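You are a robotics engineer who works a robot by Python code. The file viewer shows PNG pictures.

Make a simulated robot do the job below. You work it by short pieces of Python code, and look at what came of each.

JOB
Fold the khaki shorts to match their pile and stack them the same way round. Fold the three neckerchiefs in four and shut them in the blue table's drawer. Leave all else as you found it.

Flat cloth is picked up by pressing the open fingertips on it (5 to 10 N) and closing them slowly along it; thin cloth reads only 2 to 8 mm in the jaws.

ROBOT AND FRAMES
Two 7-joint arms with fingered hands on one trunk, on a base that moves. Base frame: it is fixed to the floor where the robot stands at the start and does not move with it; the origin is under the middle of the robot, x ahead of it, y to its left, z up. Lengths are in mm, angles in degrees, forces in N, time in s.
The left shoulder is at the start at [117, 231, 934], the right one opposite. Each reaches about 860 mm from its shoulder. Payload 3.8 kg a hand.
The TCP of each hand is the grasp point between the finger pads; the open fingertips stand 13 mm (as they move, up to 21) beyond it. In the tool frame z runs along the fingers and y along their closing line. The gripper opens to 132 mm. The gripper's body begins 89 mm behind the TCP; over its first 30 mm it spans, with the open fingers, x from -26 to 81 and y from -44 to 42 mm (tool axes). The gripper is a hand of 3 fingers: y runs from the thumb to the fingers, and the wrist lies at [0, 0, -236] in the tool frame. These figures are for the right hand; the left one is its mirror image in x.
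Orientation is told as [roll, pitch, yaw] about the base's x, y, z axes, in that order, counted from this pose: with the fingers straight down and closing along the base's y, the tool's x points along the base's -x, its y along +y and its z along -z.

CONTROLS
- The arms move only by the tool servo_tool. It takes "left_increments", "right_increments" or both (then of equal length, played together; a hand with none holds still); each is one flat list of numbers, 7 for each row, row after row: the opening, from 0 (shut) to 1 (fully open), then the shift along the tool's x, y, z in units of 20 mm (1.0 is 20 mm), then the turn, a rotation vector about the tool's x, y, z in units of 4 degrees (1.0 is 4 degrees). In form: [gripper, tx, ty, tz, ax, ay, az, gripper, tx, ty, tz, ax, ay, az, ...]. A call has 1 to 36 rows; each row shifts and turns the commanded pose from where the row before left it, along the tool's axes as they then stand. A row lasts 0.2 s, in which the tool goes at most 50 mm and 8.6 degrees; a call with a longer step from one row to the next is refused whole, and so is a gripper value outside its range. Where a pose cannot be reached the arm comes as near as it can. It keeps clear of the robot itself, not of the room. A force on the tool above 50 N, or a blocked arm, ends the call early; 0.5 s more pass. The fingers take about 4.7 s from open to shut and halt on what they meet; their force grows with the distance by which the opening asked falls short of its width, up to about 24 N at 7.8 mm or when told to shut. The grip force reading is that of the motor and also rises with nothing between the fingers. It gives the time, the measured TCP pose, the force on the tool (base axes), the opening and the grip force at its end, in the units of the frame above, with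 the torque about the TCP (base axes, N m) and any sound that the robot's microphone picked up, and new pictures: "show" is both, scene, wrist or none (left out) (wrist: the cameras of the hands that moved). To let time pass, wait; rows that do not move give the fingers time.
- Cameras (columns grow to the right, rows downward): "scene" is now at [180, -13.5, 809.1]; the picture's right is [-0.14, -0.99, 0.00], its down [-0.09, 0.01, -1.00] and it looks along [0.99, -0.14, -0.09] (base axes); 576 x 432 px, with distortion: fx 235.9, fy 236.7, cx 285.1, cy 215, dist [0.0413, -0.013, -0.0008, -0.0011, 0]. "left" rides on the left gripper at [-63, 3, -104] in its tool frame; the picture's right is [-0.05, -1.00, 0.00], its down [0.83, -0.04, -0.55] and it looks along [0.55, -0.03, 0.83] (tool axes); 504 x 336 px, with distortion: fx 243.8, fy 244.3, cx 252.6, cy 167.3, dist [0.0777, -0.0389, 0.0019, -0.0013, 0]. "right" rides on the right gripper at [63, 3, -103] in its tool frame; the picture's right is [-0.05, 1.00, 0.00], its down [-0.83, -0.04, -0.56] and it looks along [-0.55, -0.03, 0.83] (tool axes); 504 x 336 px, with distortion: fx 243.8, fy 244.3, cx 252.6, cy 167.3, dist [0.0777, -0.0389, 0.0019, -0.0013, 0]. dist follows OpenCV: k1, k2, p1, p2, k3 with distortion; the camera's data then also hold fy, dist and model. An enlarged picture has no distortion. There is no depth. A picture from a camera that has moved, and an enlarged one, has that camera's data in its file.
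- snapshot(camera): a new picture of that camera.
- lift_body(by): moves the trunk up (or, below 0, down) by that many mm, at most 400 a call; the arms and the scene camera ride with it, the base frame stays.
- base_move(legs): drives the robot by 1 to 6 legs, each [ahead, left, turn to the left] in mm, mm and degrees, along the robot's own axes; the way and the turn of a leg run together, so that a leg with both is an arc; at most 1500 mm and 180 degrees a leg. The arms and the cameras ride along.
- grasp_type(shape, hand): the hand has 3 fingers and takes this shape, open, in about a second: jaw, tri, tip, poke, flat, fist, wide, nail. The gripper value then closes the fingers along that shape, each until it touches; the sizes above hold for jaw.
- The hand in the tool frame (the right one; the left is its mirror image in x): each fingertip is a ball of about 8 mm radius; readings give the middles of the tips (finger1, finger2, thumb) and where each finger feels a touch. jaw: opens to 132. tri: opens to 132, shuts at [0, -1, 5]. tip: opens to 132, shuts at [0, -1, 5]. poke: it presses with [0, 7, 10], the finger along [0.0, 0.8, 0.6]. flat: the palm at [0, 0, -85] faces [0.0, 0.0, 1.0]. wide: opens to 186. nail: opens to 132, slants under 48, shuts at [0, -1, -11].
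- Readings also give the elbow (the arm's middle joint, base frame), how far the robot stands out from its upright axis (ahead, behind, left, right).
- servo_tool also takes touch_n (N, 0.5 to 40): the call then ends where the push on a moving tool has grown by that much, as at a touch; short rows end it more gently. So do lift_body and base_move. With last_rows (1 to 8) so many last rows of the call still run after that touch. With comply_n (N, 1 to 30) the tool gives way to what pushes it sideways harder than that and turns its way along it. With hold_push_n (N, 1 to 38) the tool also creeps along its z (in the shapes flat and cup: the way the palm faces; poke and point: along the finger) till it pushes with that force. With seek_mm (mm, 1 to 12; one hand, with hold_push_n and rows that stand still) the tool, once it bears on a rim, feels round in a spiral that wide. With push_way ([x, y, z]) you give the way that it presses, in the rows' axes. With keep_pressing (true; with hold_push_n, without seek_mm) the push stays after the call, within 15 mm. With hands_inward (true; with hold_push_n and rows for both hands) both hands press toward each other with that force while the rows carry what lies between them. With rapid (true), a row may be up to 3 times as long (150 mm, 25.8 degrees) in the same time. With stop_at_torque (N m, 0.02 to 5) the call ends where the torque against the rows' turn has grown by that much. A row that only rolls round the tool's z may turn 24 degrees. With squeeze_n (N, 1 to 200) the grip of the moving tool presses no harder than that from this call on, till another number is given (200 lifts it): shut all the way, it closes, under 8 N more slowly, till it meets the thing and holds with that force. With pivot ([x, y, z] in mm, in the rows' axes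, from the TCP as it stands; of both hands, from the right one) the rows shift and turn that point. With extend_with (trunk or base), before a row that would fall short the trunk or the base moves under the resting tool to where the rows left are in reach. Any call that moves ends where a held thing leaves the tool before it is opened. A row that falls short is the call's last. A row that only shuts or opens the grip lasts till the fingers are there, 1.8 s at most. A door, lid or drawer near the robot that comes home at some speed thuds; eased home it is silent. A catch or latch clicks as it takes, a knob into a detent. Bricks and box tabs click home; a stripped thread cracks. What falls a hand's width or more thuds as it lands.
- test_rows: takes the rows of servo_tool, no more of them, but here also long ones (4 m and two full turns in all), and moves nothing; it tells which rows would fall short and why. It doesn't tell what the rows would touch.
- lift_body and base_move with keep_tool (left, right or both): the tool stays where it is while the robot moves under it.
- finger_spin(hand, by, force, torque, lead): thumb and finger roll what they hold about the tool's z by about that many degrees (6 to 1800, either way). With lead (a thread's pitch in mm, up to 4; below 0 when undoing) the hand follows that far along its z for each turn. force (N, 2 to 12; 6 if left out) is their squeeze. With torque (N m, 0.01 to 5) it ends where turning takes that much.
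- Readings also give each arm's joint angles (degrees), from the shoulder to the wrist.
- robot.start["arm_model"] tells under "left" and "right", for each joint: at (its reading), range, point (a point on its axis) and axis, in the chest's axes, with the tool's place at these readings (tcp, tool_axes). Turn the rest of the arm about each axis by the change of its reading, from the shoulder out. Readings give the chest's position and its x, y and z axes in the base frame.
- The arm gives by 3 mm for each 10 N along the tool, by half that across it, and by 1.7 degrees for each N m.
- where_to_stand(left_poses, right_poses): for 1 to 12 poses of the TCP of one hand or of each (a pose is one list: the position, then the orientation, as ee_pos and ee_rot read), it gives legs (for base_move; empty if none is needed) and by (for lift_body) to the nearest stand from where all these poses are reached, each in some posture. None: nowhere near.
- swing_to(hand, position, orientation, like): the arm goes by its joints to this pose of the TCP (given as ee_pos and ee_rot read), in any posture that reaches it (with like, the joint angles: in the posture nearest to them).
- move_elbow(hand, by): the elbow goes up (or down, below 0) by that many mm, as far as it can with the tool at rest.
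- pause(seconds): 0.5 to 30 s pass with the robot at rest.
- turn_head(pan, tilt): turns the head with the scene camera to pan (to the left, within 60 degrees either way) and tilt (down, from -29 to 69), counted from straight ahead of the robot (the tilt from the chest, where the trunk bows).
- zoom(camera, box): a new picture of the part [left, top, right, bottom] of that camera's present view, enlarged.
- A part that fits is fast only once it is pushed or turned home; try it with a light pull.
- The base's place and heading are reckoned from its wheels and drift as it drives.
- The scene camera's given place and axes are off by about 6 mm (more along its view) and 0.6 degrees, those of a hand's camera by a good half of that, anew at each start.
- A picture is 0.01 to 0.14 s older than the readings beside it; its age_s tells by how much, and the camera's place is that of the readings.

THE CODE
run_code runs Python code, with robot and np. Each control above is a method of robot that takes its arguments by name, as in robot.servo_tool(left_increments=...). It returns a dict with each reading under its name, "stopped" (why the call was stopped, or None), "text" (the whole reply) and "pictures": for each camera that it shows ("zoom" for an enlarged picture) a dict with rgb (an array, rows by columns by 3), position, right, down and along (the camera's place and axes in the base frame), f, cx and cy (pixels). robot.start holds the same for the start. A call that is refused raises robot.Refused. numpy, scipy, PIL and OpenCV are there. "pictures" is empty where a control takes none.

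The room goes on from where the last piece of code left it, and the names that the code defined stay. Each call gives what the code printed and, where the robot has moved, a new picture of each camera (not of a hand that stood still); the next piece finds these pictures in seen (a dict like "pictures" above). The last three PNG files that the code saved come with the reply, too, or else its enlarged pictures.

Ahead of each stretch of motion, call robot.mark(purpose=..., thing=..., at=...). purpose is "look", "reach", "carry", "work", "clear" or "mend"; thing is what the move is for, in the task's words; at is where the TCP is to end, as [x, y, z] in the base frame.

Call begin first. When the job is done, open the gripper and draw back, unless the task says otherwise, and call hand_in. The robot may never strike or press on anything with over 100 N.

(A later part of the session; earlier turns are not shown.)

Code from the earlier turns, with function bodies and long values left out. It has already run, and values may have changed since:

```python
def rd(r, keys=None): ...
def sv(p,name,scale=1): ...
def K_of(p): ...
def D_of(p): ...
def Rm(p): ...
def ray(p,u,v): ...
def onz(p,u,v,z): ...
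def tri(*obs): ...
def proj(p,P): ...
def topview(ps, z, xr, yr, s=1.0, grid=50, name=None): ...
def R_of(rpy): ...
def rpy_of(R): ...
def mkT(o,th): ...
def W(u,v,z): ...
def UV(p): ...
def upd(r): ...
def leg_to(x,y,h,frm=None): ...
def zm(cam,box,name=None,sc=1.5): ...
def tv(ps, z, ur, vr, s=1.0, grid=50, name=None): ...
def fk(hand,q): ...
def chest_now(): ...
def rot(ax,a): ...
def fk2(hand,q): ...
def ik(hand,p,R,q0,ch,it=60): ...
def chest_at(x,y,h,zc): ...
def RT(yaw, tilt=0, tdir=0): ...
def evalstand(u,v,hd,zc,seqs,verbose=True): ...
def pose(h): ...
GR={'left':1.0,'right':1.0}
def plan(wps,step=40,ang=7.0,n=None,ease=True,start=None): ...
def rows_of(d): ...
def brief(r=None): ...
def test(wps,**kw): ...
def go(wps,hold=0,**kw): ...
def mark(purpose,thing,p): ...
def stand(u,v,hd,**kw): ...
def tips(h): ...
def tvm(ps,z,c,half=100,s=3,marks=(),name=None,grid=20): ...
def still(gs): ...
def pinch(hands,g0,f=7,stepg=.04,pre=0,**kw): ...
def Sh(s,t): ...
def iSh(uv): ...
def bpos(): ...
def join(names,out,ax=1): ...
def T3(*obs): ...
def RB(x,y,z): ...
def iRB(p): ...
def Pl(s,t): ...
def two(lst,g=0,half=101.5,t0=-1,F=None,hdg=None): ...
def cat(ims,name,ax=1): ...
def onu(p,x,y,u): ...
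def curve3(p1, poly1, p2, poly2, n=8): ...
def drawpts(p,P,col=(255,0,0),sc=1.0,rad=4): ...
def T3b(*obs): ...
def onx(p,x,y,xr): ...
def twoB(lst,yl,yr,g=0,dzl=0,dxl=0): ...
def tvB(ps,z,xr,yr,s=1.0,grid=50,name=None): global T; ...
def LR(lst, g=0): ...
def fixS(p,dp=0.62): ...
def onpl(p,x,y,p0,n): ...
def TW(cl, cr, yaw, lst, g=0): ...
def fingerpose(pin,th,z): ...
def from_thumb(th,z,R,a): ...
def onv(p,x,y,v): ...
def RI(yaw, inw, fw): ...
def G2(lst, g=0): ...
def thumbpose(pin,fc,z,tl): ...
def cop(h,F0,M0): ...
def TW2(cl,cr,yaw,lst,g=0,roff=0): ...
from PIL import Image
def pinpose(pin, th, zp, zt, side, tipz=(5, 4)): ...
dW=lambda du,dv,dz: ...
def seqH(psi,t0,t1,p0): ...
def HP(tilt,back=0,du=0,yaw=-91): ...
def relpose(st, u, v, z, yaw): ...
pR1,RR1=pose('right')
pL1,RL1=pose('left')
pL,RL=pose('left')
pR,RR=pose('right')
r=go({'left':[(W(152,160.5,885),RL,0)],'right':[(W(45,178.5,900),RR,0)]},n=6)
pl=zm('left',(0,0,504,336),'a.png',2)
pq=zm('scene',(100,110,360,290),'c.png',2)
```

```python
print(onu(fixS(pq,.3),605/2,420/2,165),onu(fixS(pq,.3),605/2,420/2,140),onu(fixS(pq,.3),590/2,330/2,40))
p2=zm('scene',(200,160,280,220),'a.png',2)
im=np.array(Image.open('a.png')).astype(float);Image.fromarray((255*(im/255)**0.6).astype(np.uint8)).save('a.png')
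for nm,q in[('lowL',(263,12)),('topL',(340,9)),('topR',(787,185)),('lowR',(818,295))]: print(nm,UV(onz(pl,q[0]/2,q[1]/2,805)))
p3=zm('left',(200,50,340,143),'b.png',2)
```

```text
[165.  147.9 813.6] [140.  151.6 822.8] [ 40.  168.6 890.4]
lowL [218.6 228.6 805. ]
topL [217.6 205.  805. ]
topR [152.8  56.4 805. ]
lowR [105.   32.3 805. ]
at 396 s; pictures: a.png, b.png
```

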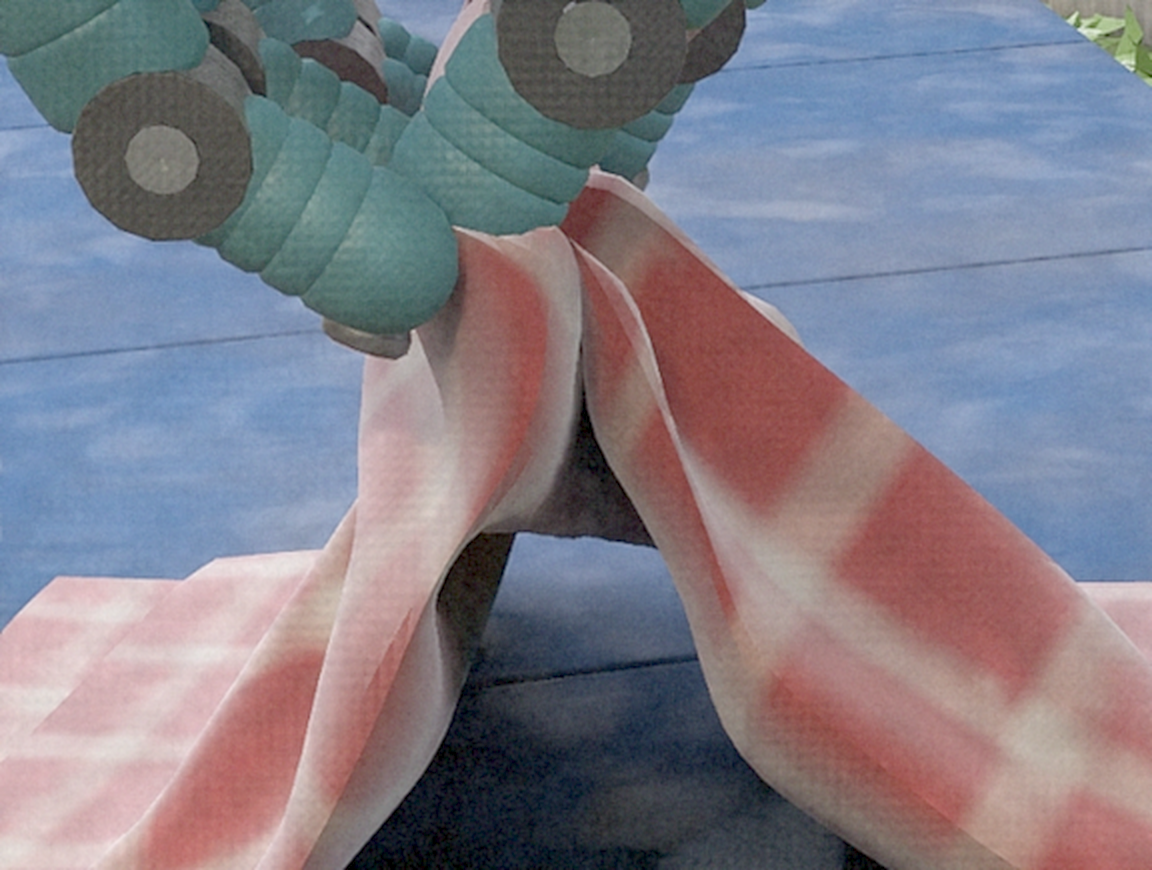

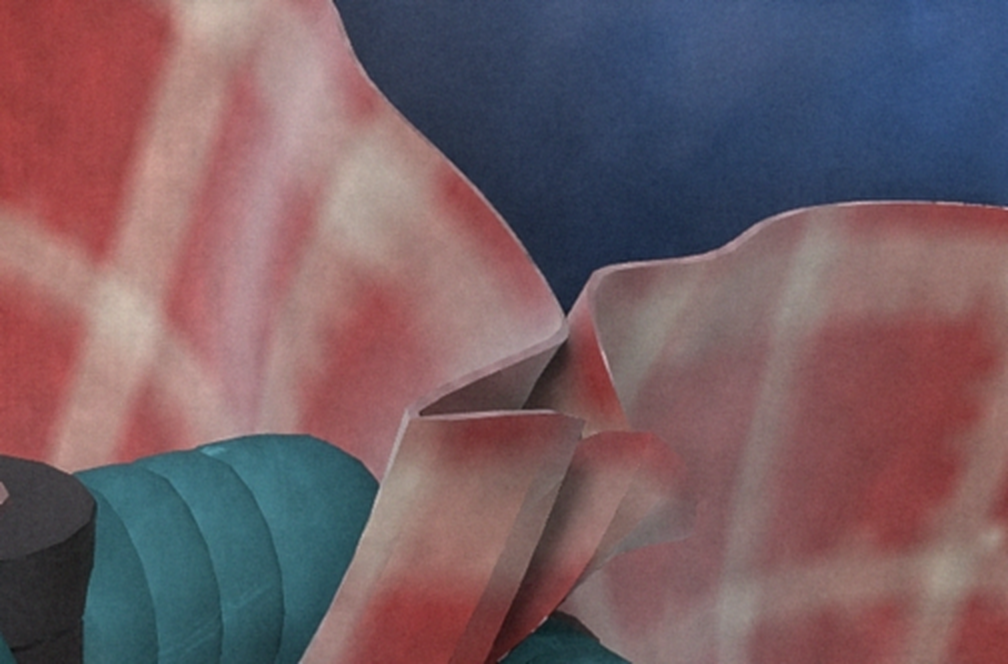

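```python
mark('mend','red neckerchief',W(70,160,860))
pL,RL=pose('left');pR,RR=pose('right')
r=go({'right':[(W(40,178,878),RR,0)]},n=2)
r=upd(robot.servo_tool(right_increments=still([.2])));GR['right']=.2
wp={'right':[(W(25,170,915),RR,.25),(W(15,90,945),RT(-20),.25),(W(40,10,945),RT(-35),.25),(W(70,0,935),RT(-40),.25)],
    'left':[(pL+[0,0,15],RL,0),(W(140,162,925),RL,0),(W(90,168,925),RL,0),(W(62,170,890),RL,0)]}
test(wp)
r=go(wp)
pl=zm('left',(0,0,504,336),'a.png',2)
pq=zm('scene',(100,110,380,300),'c.png',2)
pr=zm('right',(0,0,504,336),'b.png',1.5)
```

```text
t 396.5 stopped None
  l uvz [151.7 160.7 880.4] rpyT [-0.1 -0.2 -7.2] F [-0.4, 0.1, -0.4] open 9.0 ff 23.2 q [107, 36, -75, 55, -89, 88, -35]
  r uvz [ 40.1 177.9 878. ] rpyT [ 0.1 -0.1 -7. ] F [0.4, -0.2, -0.1] open 3.4 ff 23.9 q [104, 17, -62, 66, 77, -97, -35]
   right joints allow a turn about the tool's z of [210.0, -130.0]
8 rows: every row is in reach
left fingertips at the last pose, as now bent (base frame): [[815.0, -186.0, 886.0], [792.0, -178.0, 886.0], [798.0, -196.0, 888.0]]
right fingertips at the last pose, as now bent (base frame): [[776.0, -332.0, 930.0], [790.0, -352.0, 930.0], [748.0, -367.0, 931.0]]
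t 400.0 stopped None
  l uvz [ 60.9 169.3 890.1] rpyT [ 0.  -0.3 -7.2] F [-0.1, -0.2, -0.7] open 9.0 ff 24.4 q [105, 45, -74, 84, -89, 88, -15]
  r uvz [6.960e+01 2.000e-01 9.352e+02] rpyT [  0.1  -0.1 -39.9] F [0.2, 0.0, -0.2] open 33.3 ff 0.0 q [106, 34, -60, 60, 82, -100, -23]
   left joints allow a turn about the tool's z of [150.0, -180.0]
   right joints allow a turn about the tool's z of [200.0, -150.0]
at 400 s; pictures: scene, right, left, a.png, c.png, b.png
```

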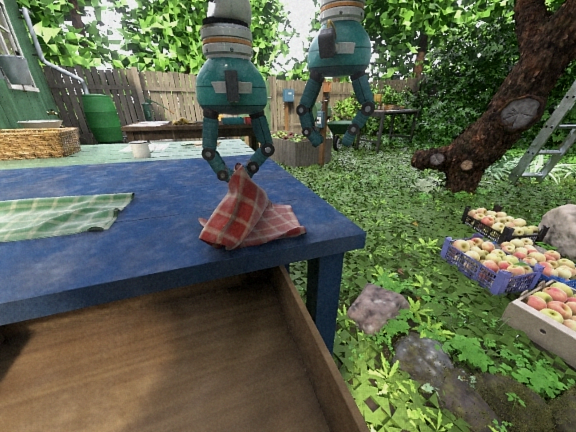

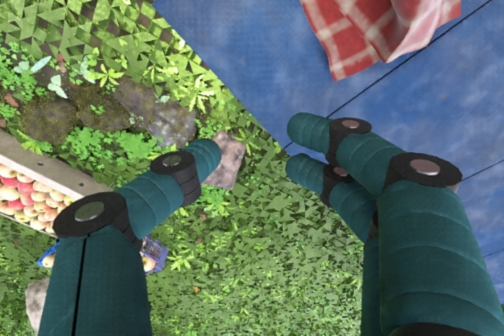

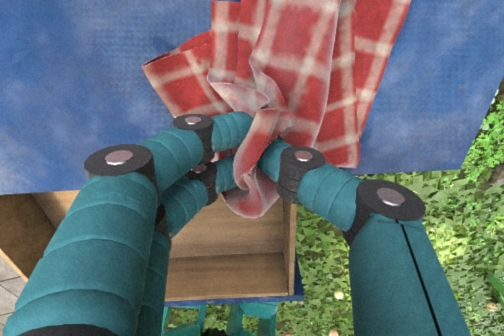

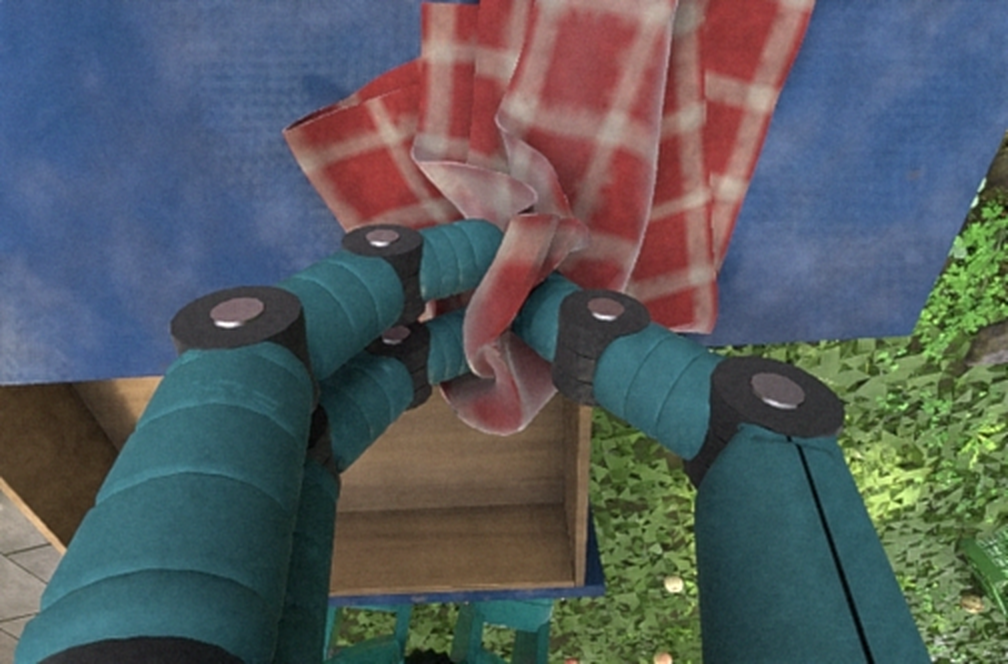

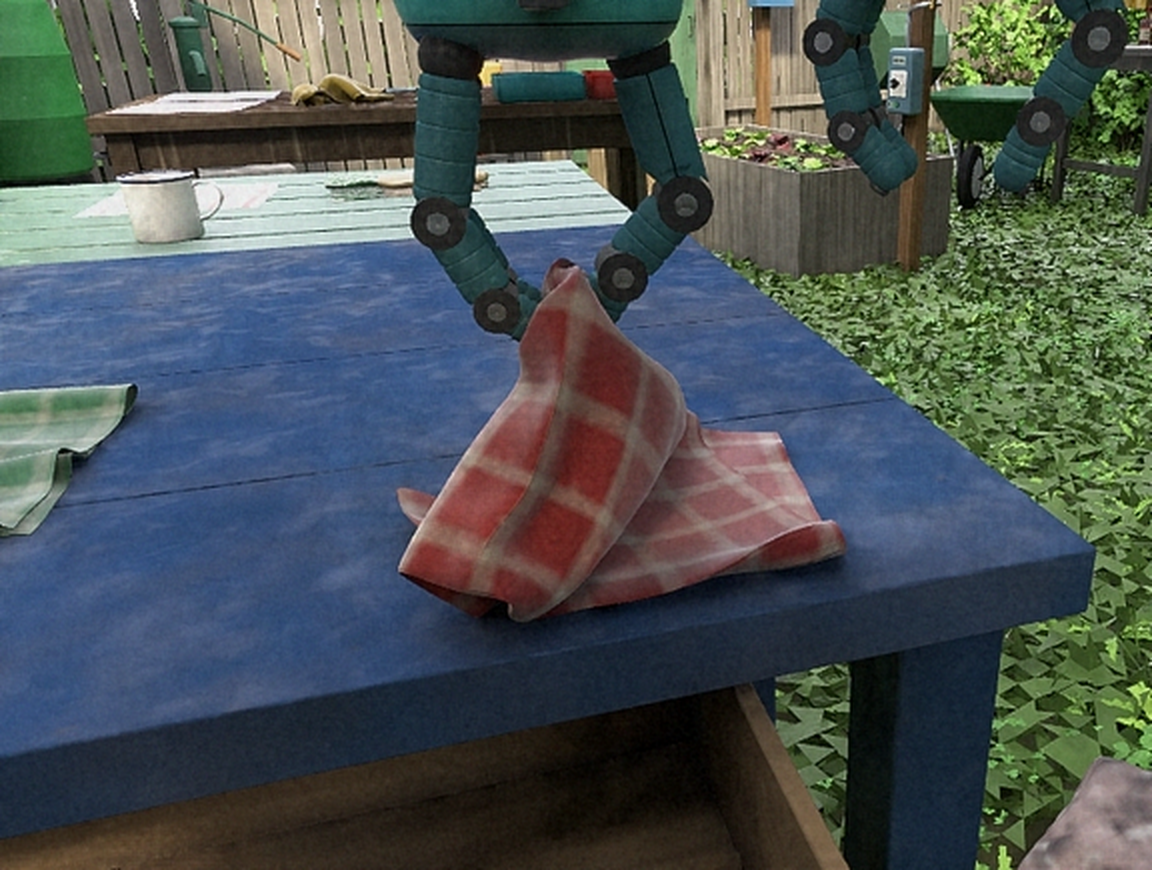

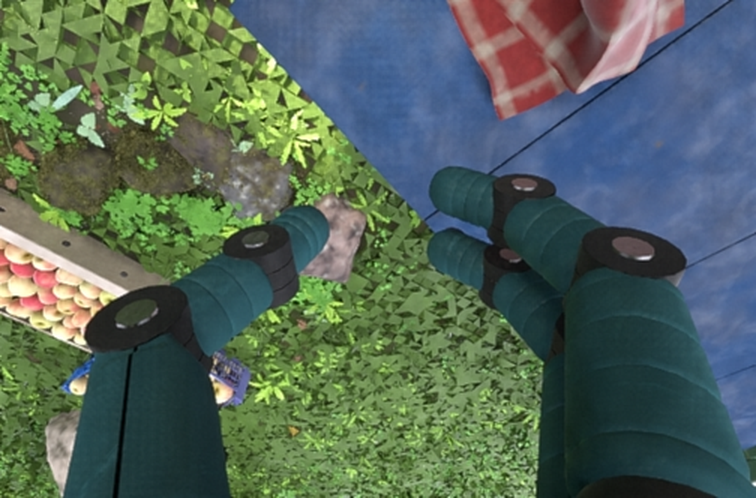

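```python
a=tv(pl,805,(-30,200),(20,280),s=3.5,name='a.png',grid=20)
pr=zm('right',(270,0,480,140),'b.png',2)
tv(pr,805,(-30,200),(20,280),s=3.5,name='c.png',grid=20)
```

```text
at 400 s; pictures: a.png, b.png, c.png
```

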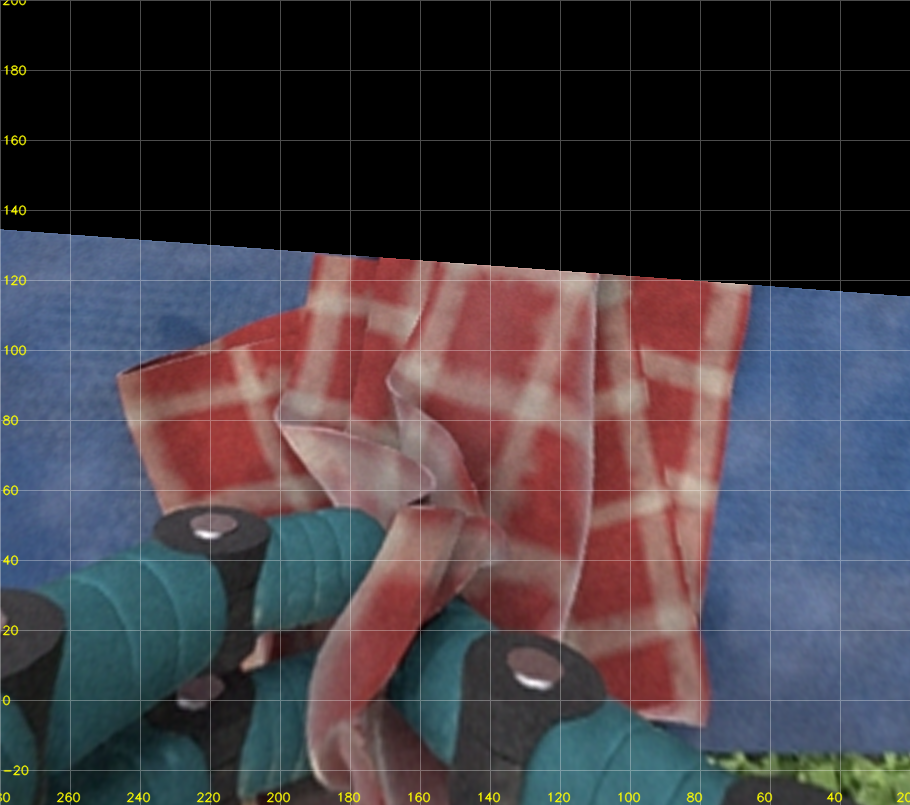

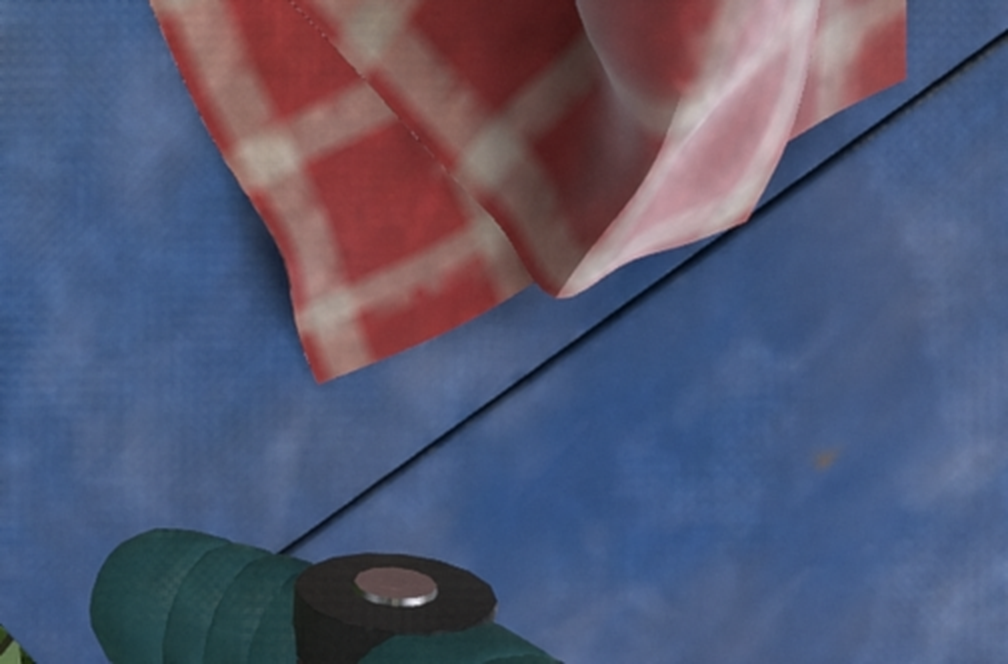

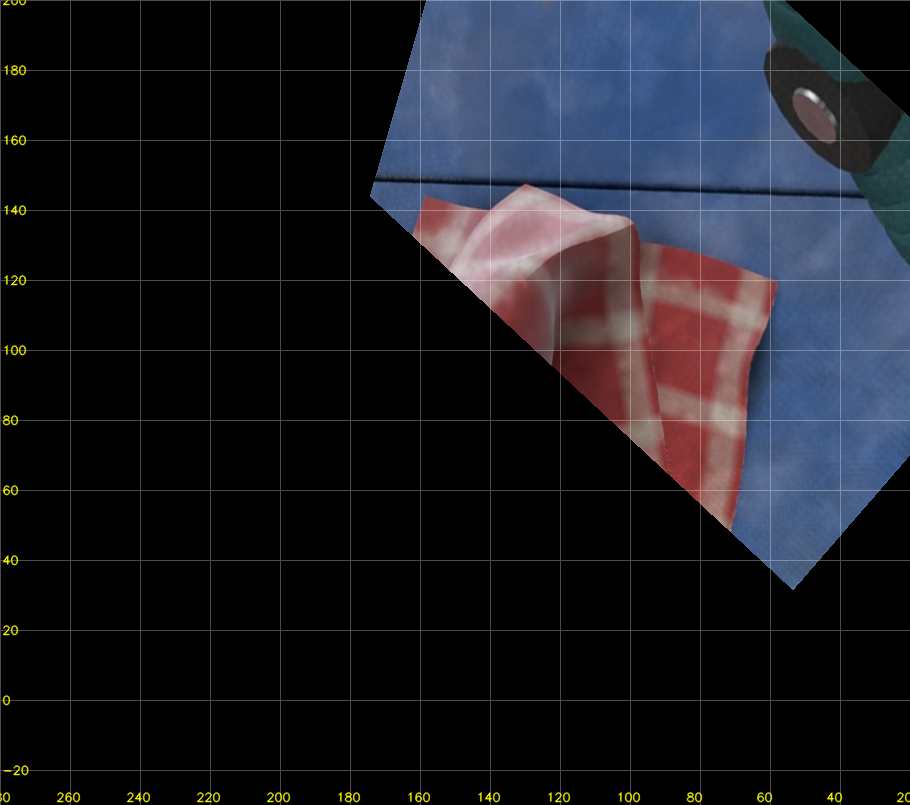

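```python
pL,RL=pose('left')
wp={'left':[(W(35,215,900),RT(0),0),(W(12,275,875),RT(15),0),(W(8,305,850),RT(20),0)],
    'right':[(W(80,25,930),RT(-40),.25),(W(90,55,922),RT(-42),.25),(W(95,75,915),RT(-45),.25)]}
r=go(wp,step=30,hold=1)
pr=zm('right',(0,0,504,336),'b.png',2)
pq=zm('scene',(70,130,380,300),'c.png',2)
tv(pr,805,(-30,200),(20,280),s=3.5,name='a.png',grid=20)
```

```text
t 401.8 stopped None
  l uvz [  8.5 305.5 849.3] rpyT [-0.3  0.1 20. ] F [-0.1, 0.1, 0.0] open 9.0 ff 23.7 q [94, 68, -74, 115, -92, 82, 18]
  r uvz [ 95.7  75.  914.7] rpyT [ -0.1  -0.1 -44.9] F [-0.3, -0.5, -0.3] open 33.3 ff 0.0 q [108, 21, -61, 47, 79, -97, -17]
   left joints allow a turn about the tool's z of [190.0, -150.0]
   right joints allow a turn about the tool's z of [190.0, -150.0]
at 402 s; pictures: scene, right, left, b.png, c.png, a.png
```

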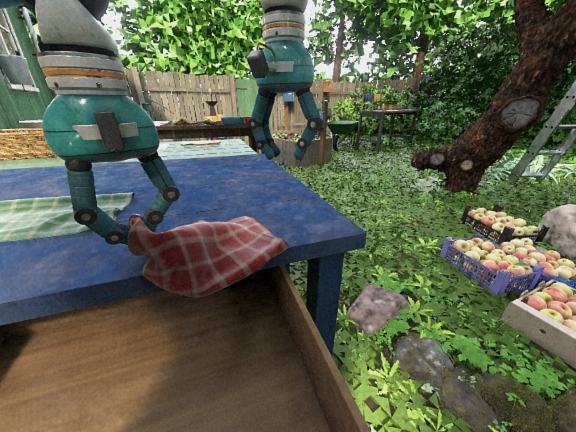

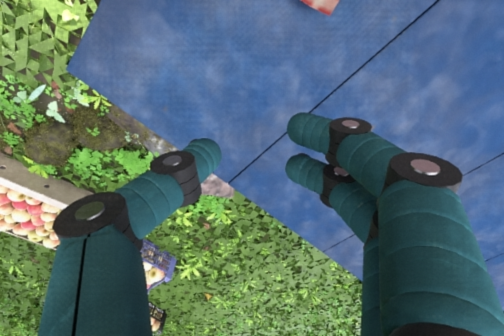

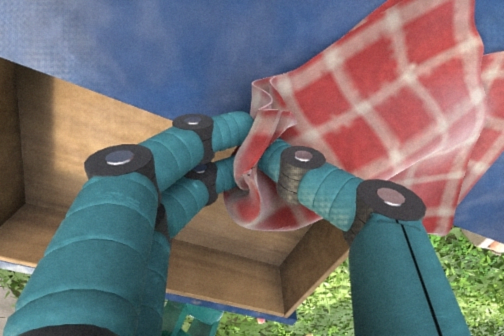

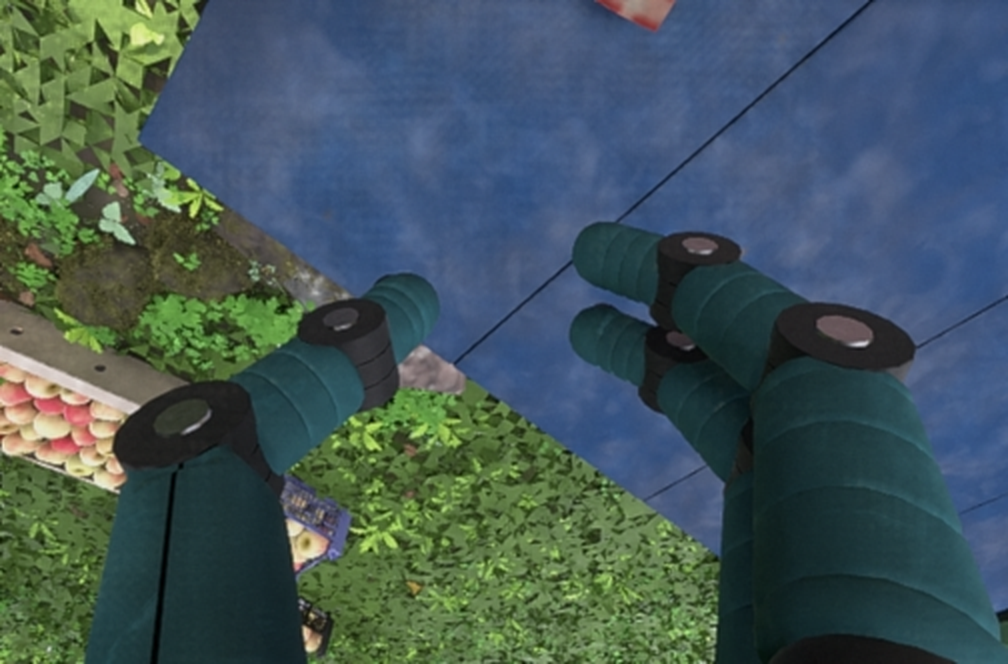

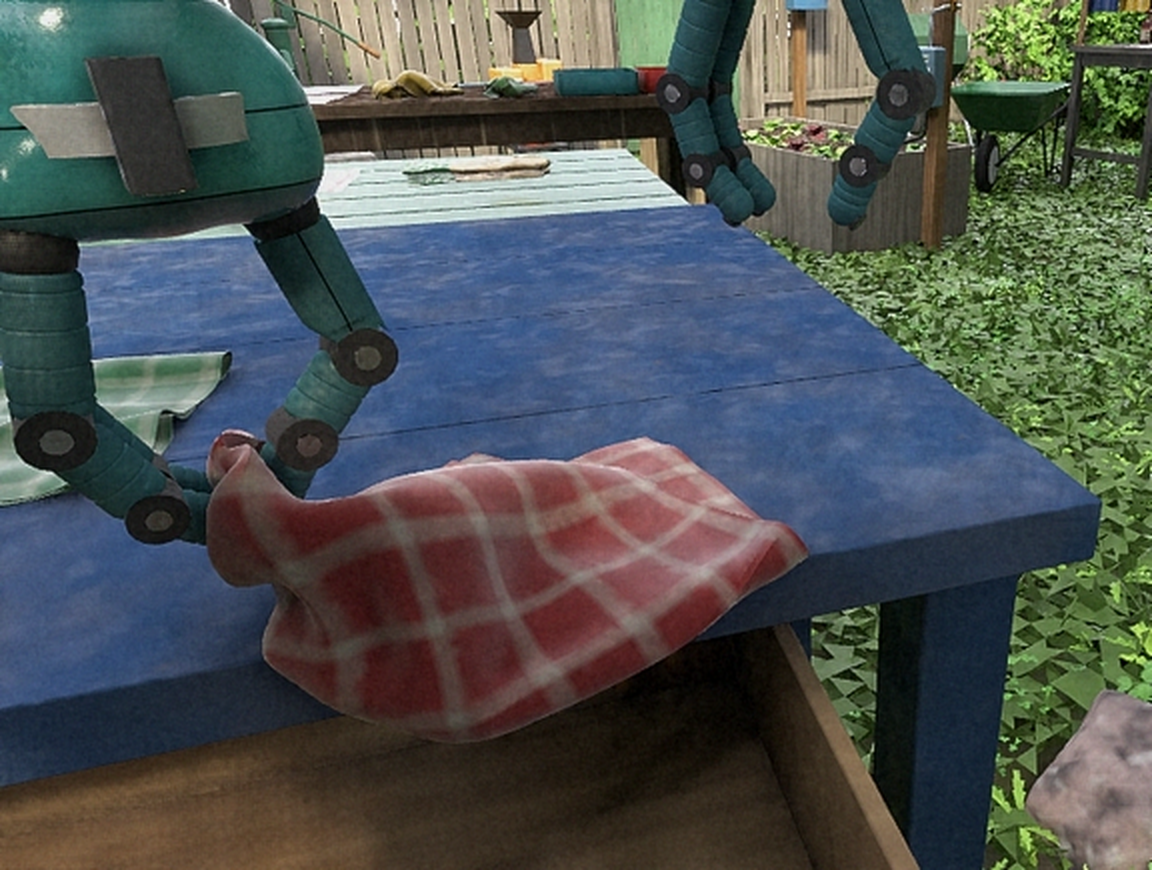

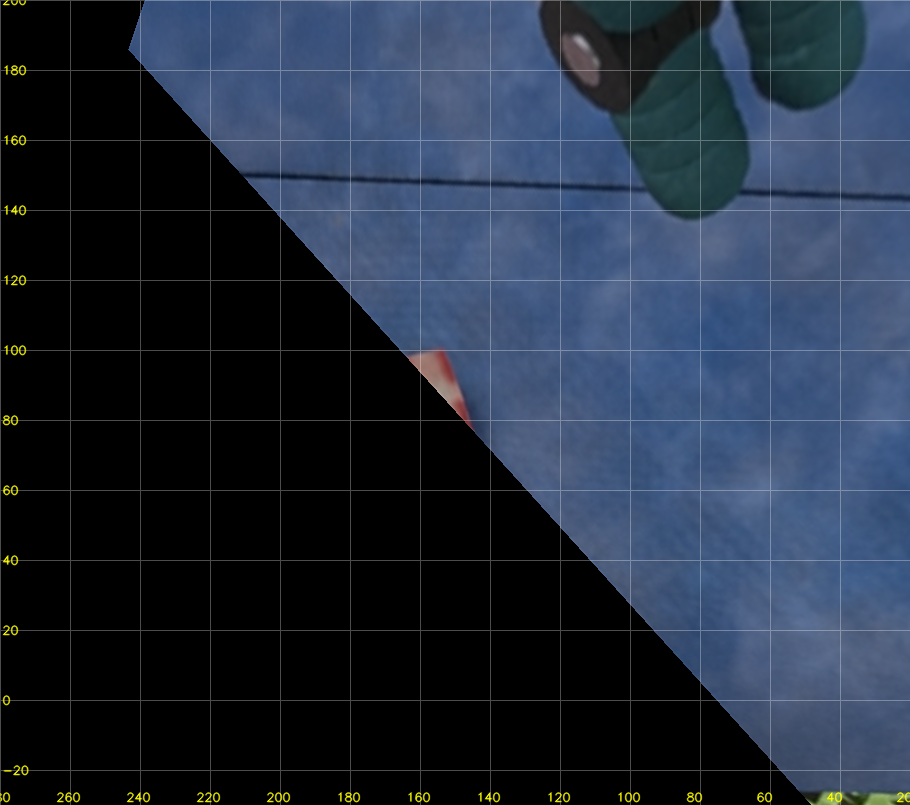

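```python
mark('mend','red neckerchief',W(85,150,1160))
wp={'left':[(W(50,270,930),RT(30),0),(W(80,200,1040),RT(55,10,-20),0),(W(90,150,1165),RT(80,25,-30),0)],
    'right':[(W(60,30,925),RT(-45),.25),(W(0,-20,930),RT(-45),.25),(W(-40,-50,930),RT(-45),.25)]}
r=test(wp)
```

```text
12 rows: every row is in reach
left fingertips at the last pose, as now bent (base frame): [[823.0, -204.0, 1157.0], [813.0, -226.0, 1160.0], [831.0, -220.0, 1166.0]]
right fingertips at the last pose, as now bent (base frame): [[661.0, -352.0, 925.0], [673.0, -373.0, 925.0], [625.0, -387.0, 926.0]]
at 402 s; pictures: scene
```

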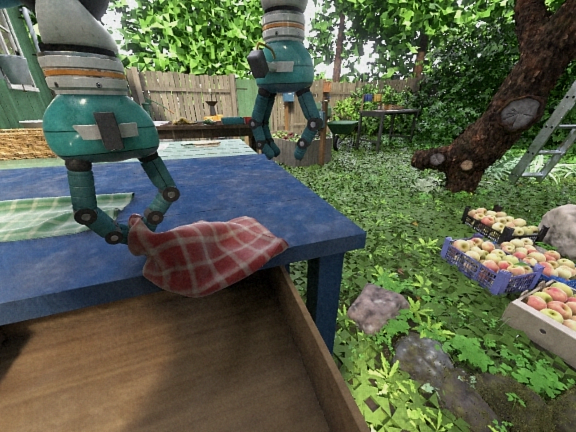

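```python
wp['right']=[(W(60,30,925),RT(-30),.25),(W(20,0,930),RT(0),.25),(W(0,-20,930),RT(30),.25)]
r=go(wp,hold=2)
pq=zm('scene',(110,0,370,290),'c.png',2)
pl=zm('left',(0,0,504,336),'a.png',1.5)
pr=zm('right',(0,0,504,336),'b.png',1.5)
```

```text
t 405.0 stopped None
  l uvz [  90.7  148.8 1164.7] rpyT [-23.5   7.9  78.4] F [-0.3, 0.2, -0.7] open 8.3 ff 23.8 q [129, 51, -66, 83, -89, 96, 72]
  r uvz [-2.000e-01 -1.960e+01  9.304e+02] rpyT [-0.1 -0.1 29.9] F [-0.3, 0.0, -0.2] open 33.3 ff 0.1 q [100, 48, -60, 84, 87, -100, -82]
   left_mean force [-0.11, -0.14, -0.63]
   right_mean force [-0.21, -0.02, -0.01]
   left joints allow a turn about the tool's z of [240.0, -100.0]
   right joints allow a turn about the tool's z of [250.0, -90.0]
at 407 s; pictures: scene, right, left, c.png, a.png, b.png
```

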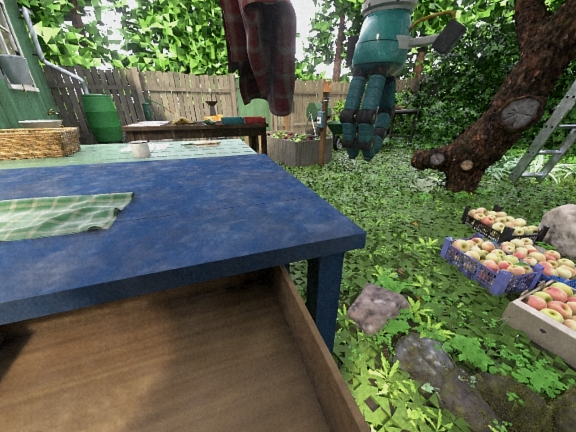

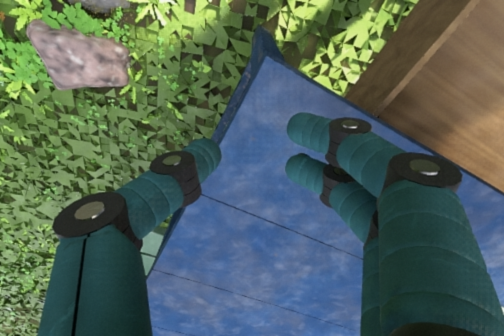

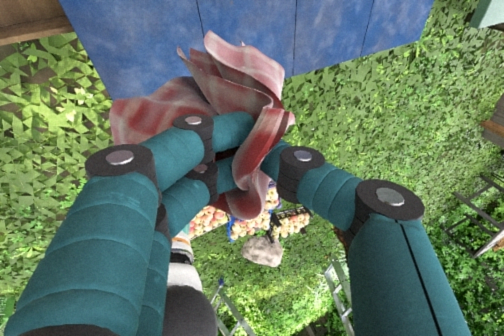

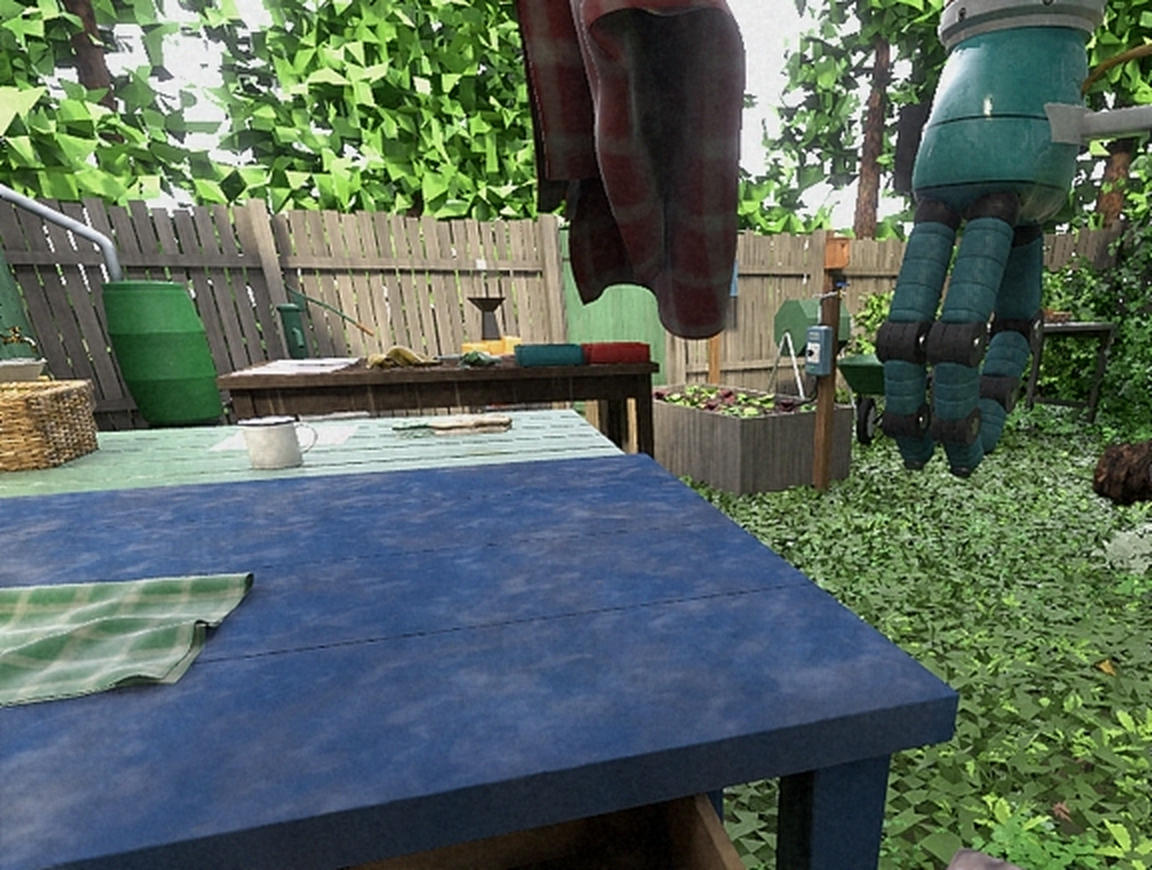

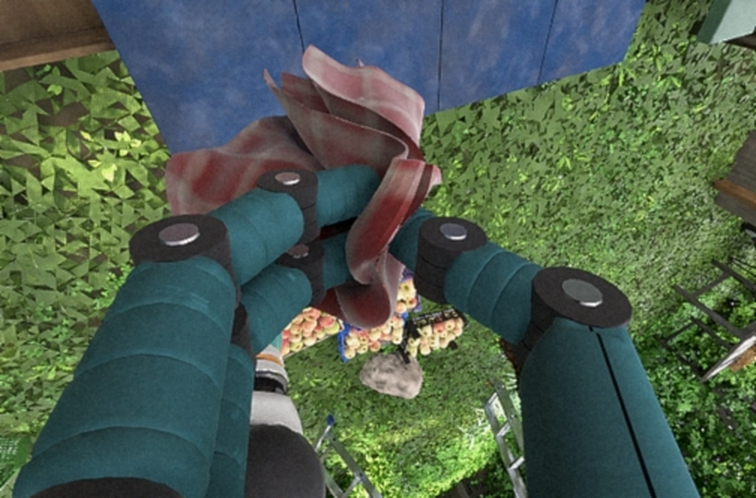

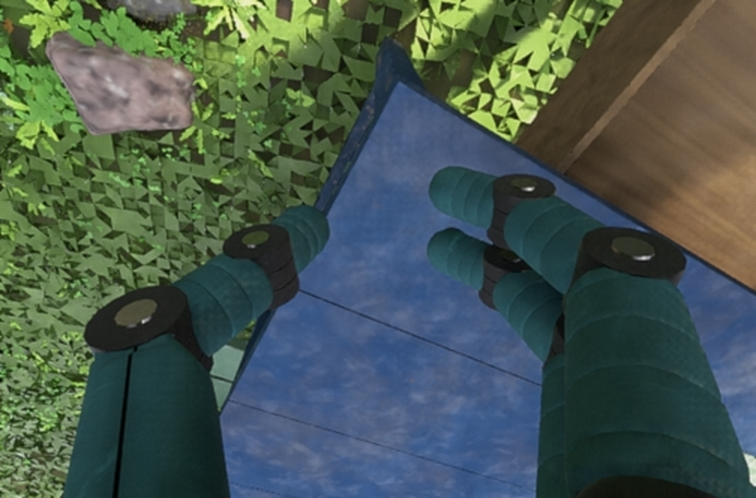

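```python
mark('look','red neckerchief',pose('left')[0])
r=upd(robot.turn_head(pan=5,tilt=0))
pq=zm('scene',(190,40,400,250),'c.png',2)
im=np.array(Image.open('c.png')).astype(float);Image.fromarray((255*(im/255)**0.55).astype(np.uint8)).save('c.png')
pl=zm('left',(95,15,335,230),'a.png',2)
```

```text
at 408 s; pictures: scene, c.png, a.png
```

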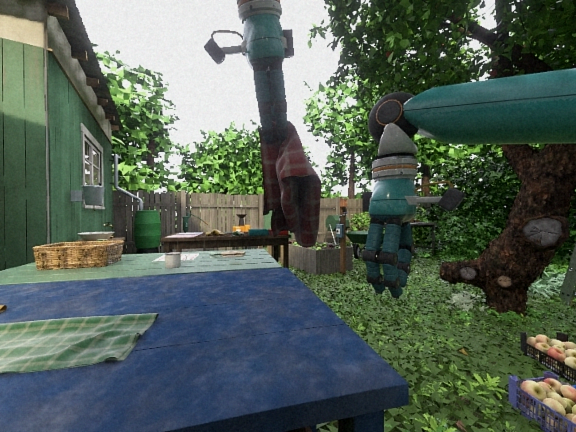

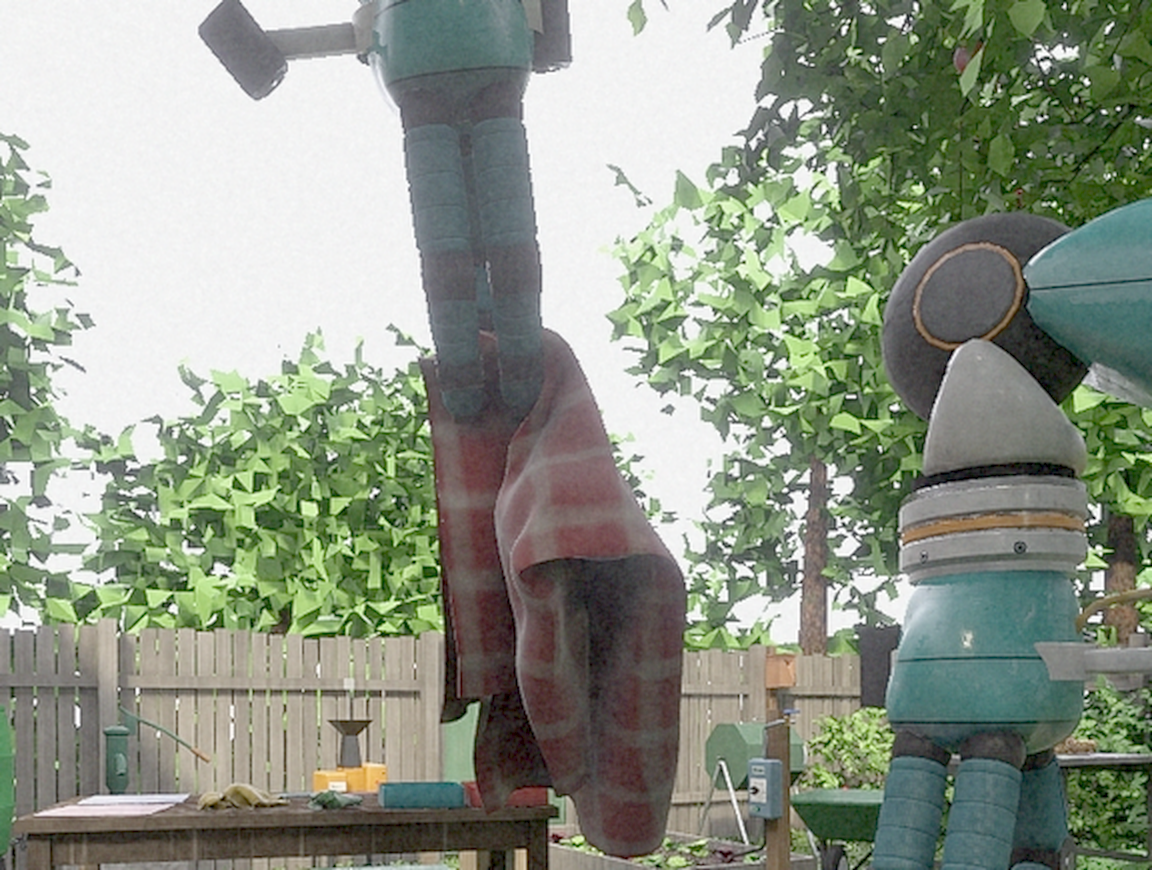

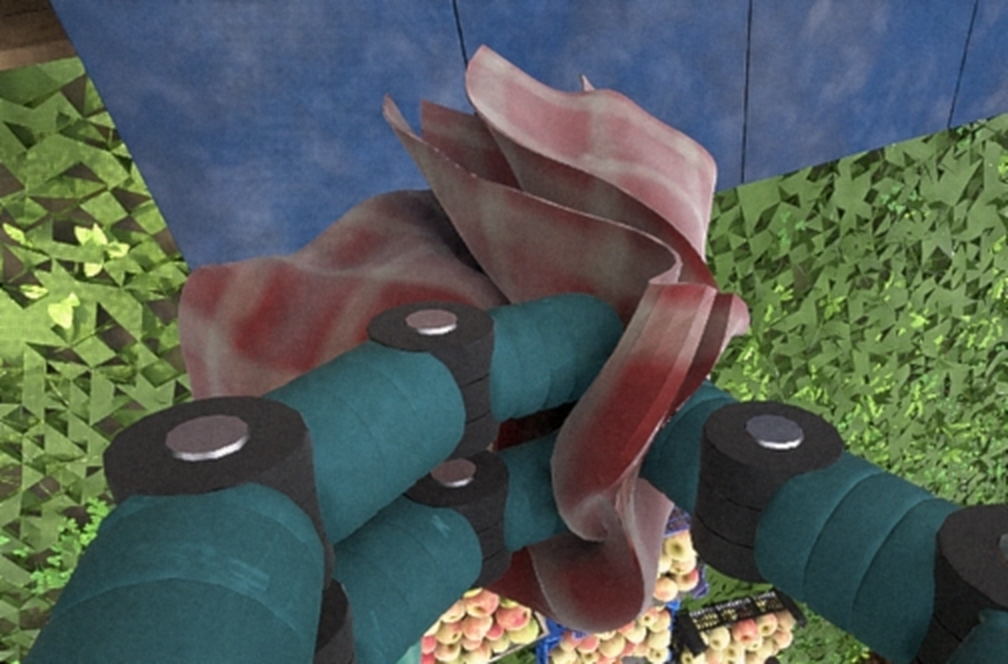

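```python
pqf=fixS(pq,.3)
for ns,s_ in[('a',(462,700)),('b',(443,721)),('c',(490,812)),('d',(570,795)),('e',(630,856))]:
    for nl,l_ in[('1',(385,97)),('2',(422,100)),('3',(482,47)),('4',(585,77))]:
        x,e=T3((pqf,s_[0]/2,s_[1]/2),(pl,l_[0]/2,l_[1]/2))
        if e[0]<12: print(ns,nl,x,e)
p2=zm('scene',(255,185,325,255),'a.png',2)
im=np.array(Image.open('a.png')).astype(float);Image.fromarray((255*(im/255)**0.45).astype(np.uint8)).save('a.png')
p3=zm('left',(165,20,295,120),'b.png',2)
```

```text
a 1 [  82.   155.5 1033. ] [6.4, 6.4]
a 2 [  91.1  153.4 1033.3] [6.0, 6.0]
a 4 [ 136.7  147.  1033.9] [8.8, 8.8]
b 1 [  83.5  158.2 1026.2] [1.8, 1.8]
b 2 [  92.8  156.  1026.4] [1.3, 1.3]
b 3 [ 111.4  158.7 1025.1] [7.5, 7.5]
b 4 [ 140.1  149.7 1026.1] [3.5, 3.5]
c 1 [ 86.1 142.7 989.7] [5.5, 5.5]
c 2 [ 97.3 139.7 988.9] [5.0, 5.0]
c 4 [154.3 129.9 983.1] [8.2, 8.2]
at 408 s; pictures: a.png, b.png
```

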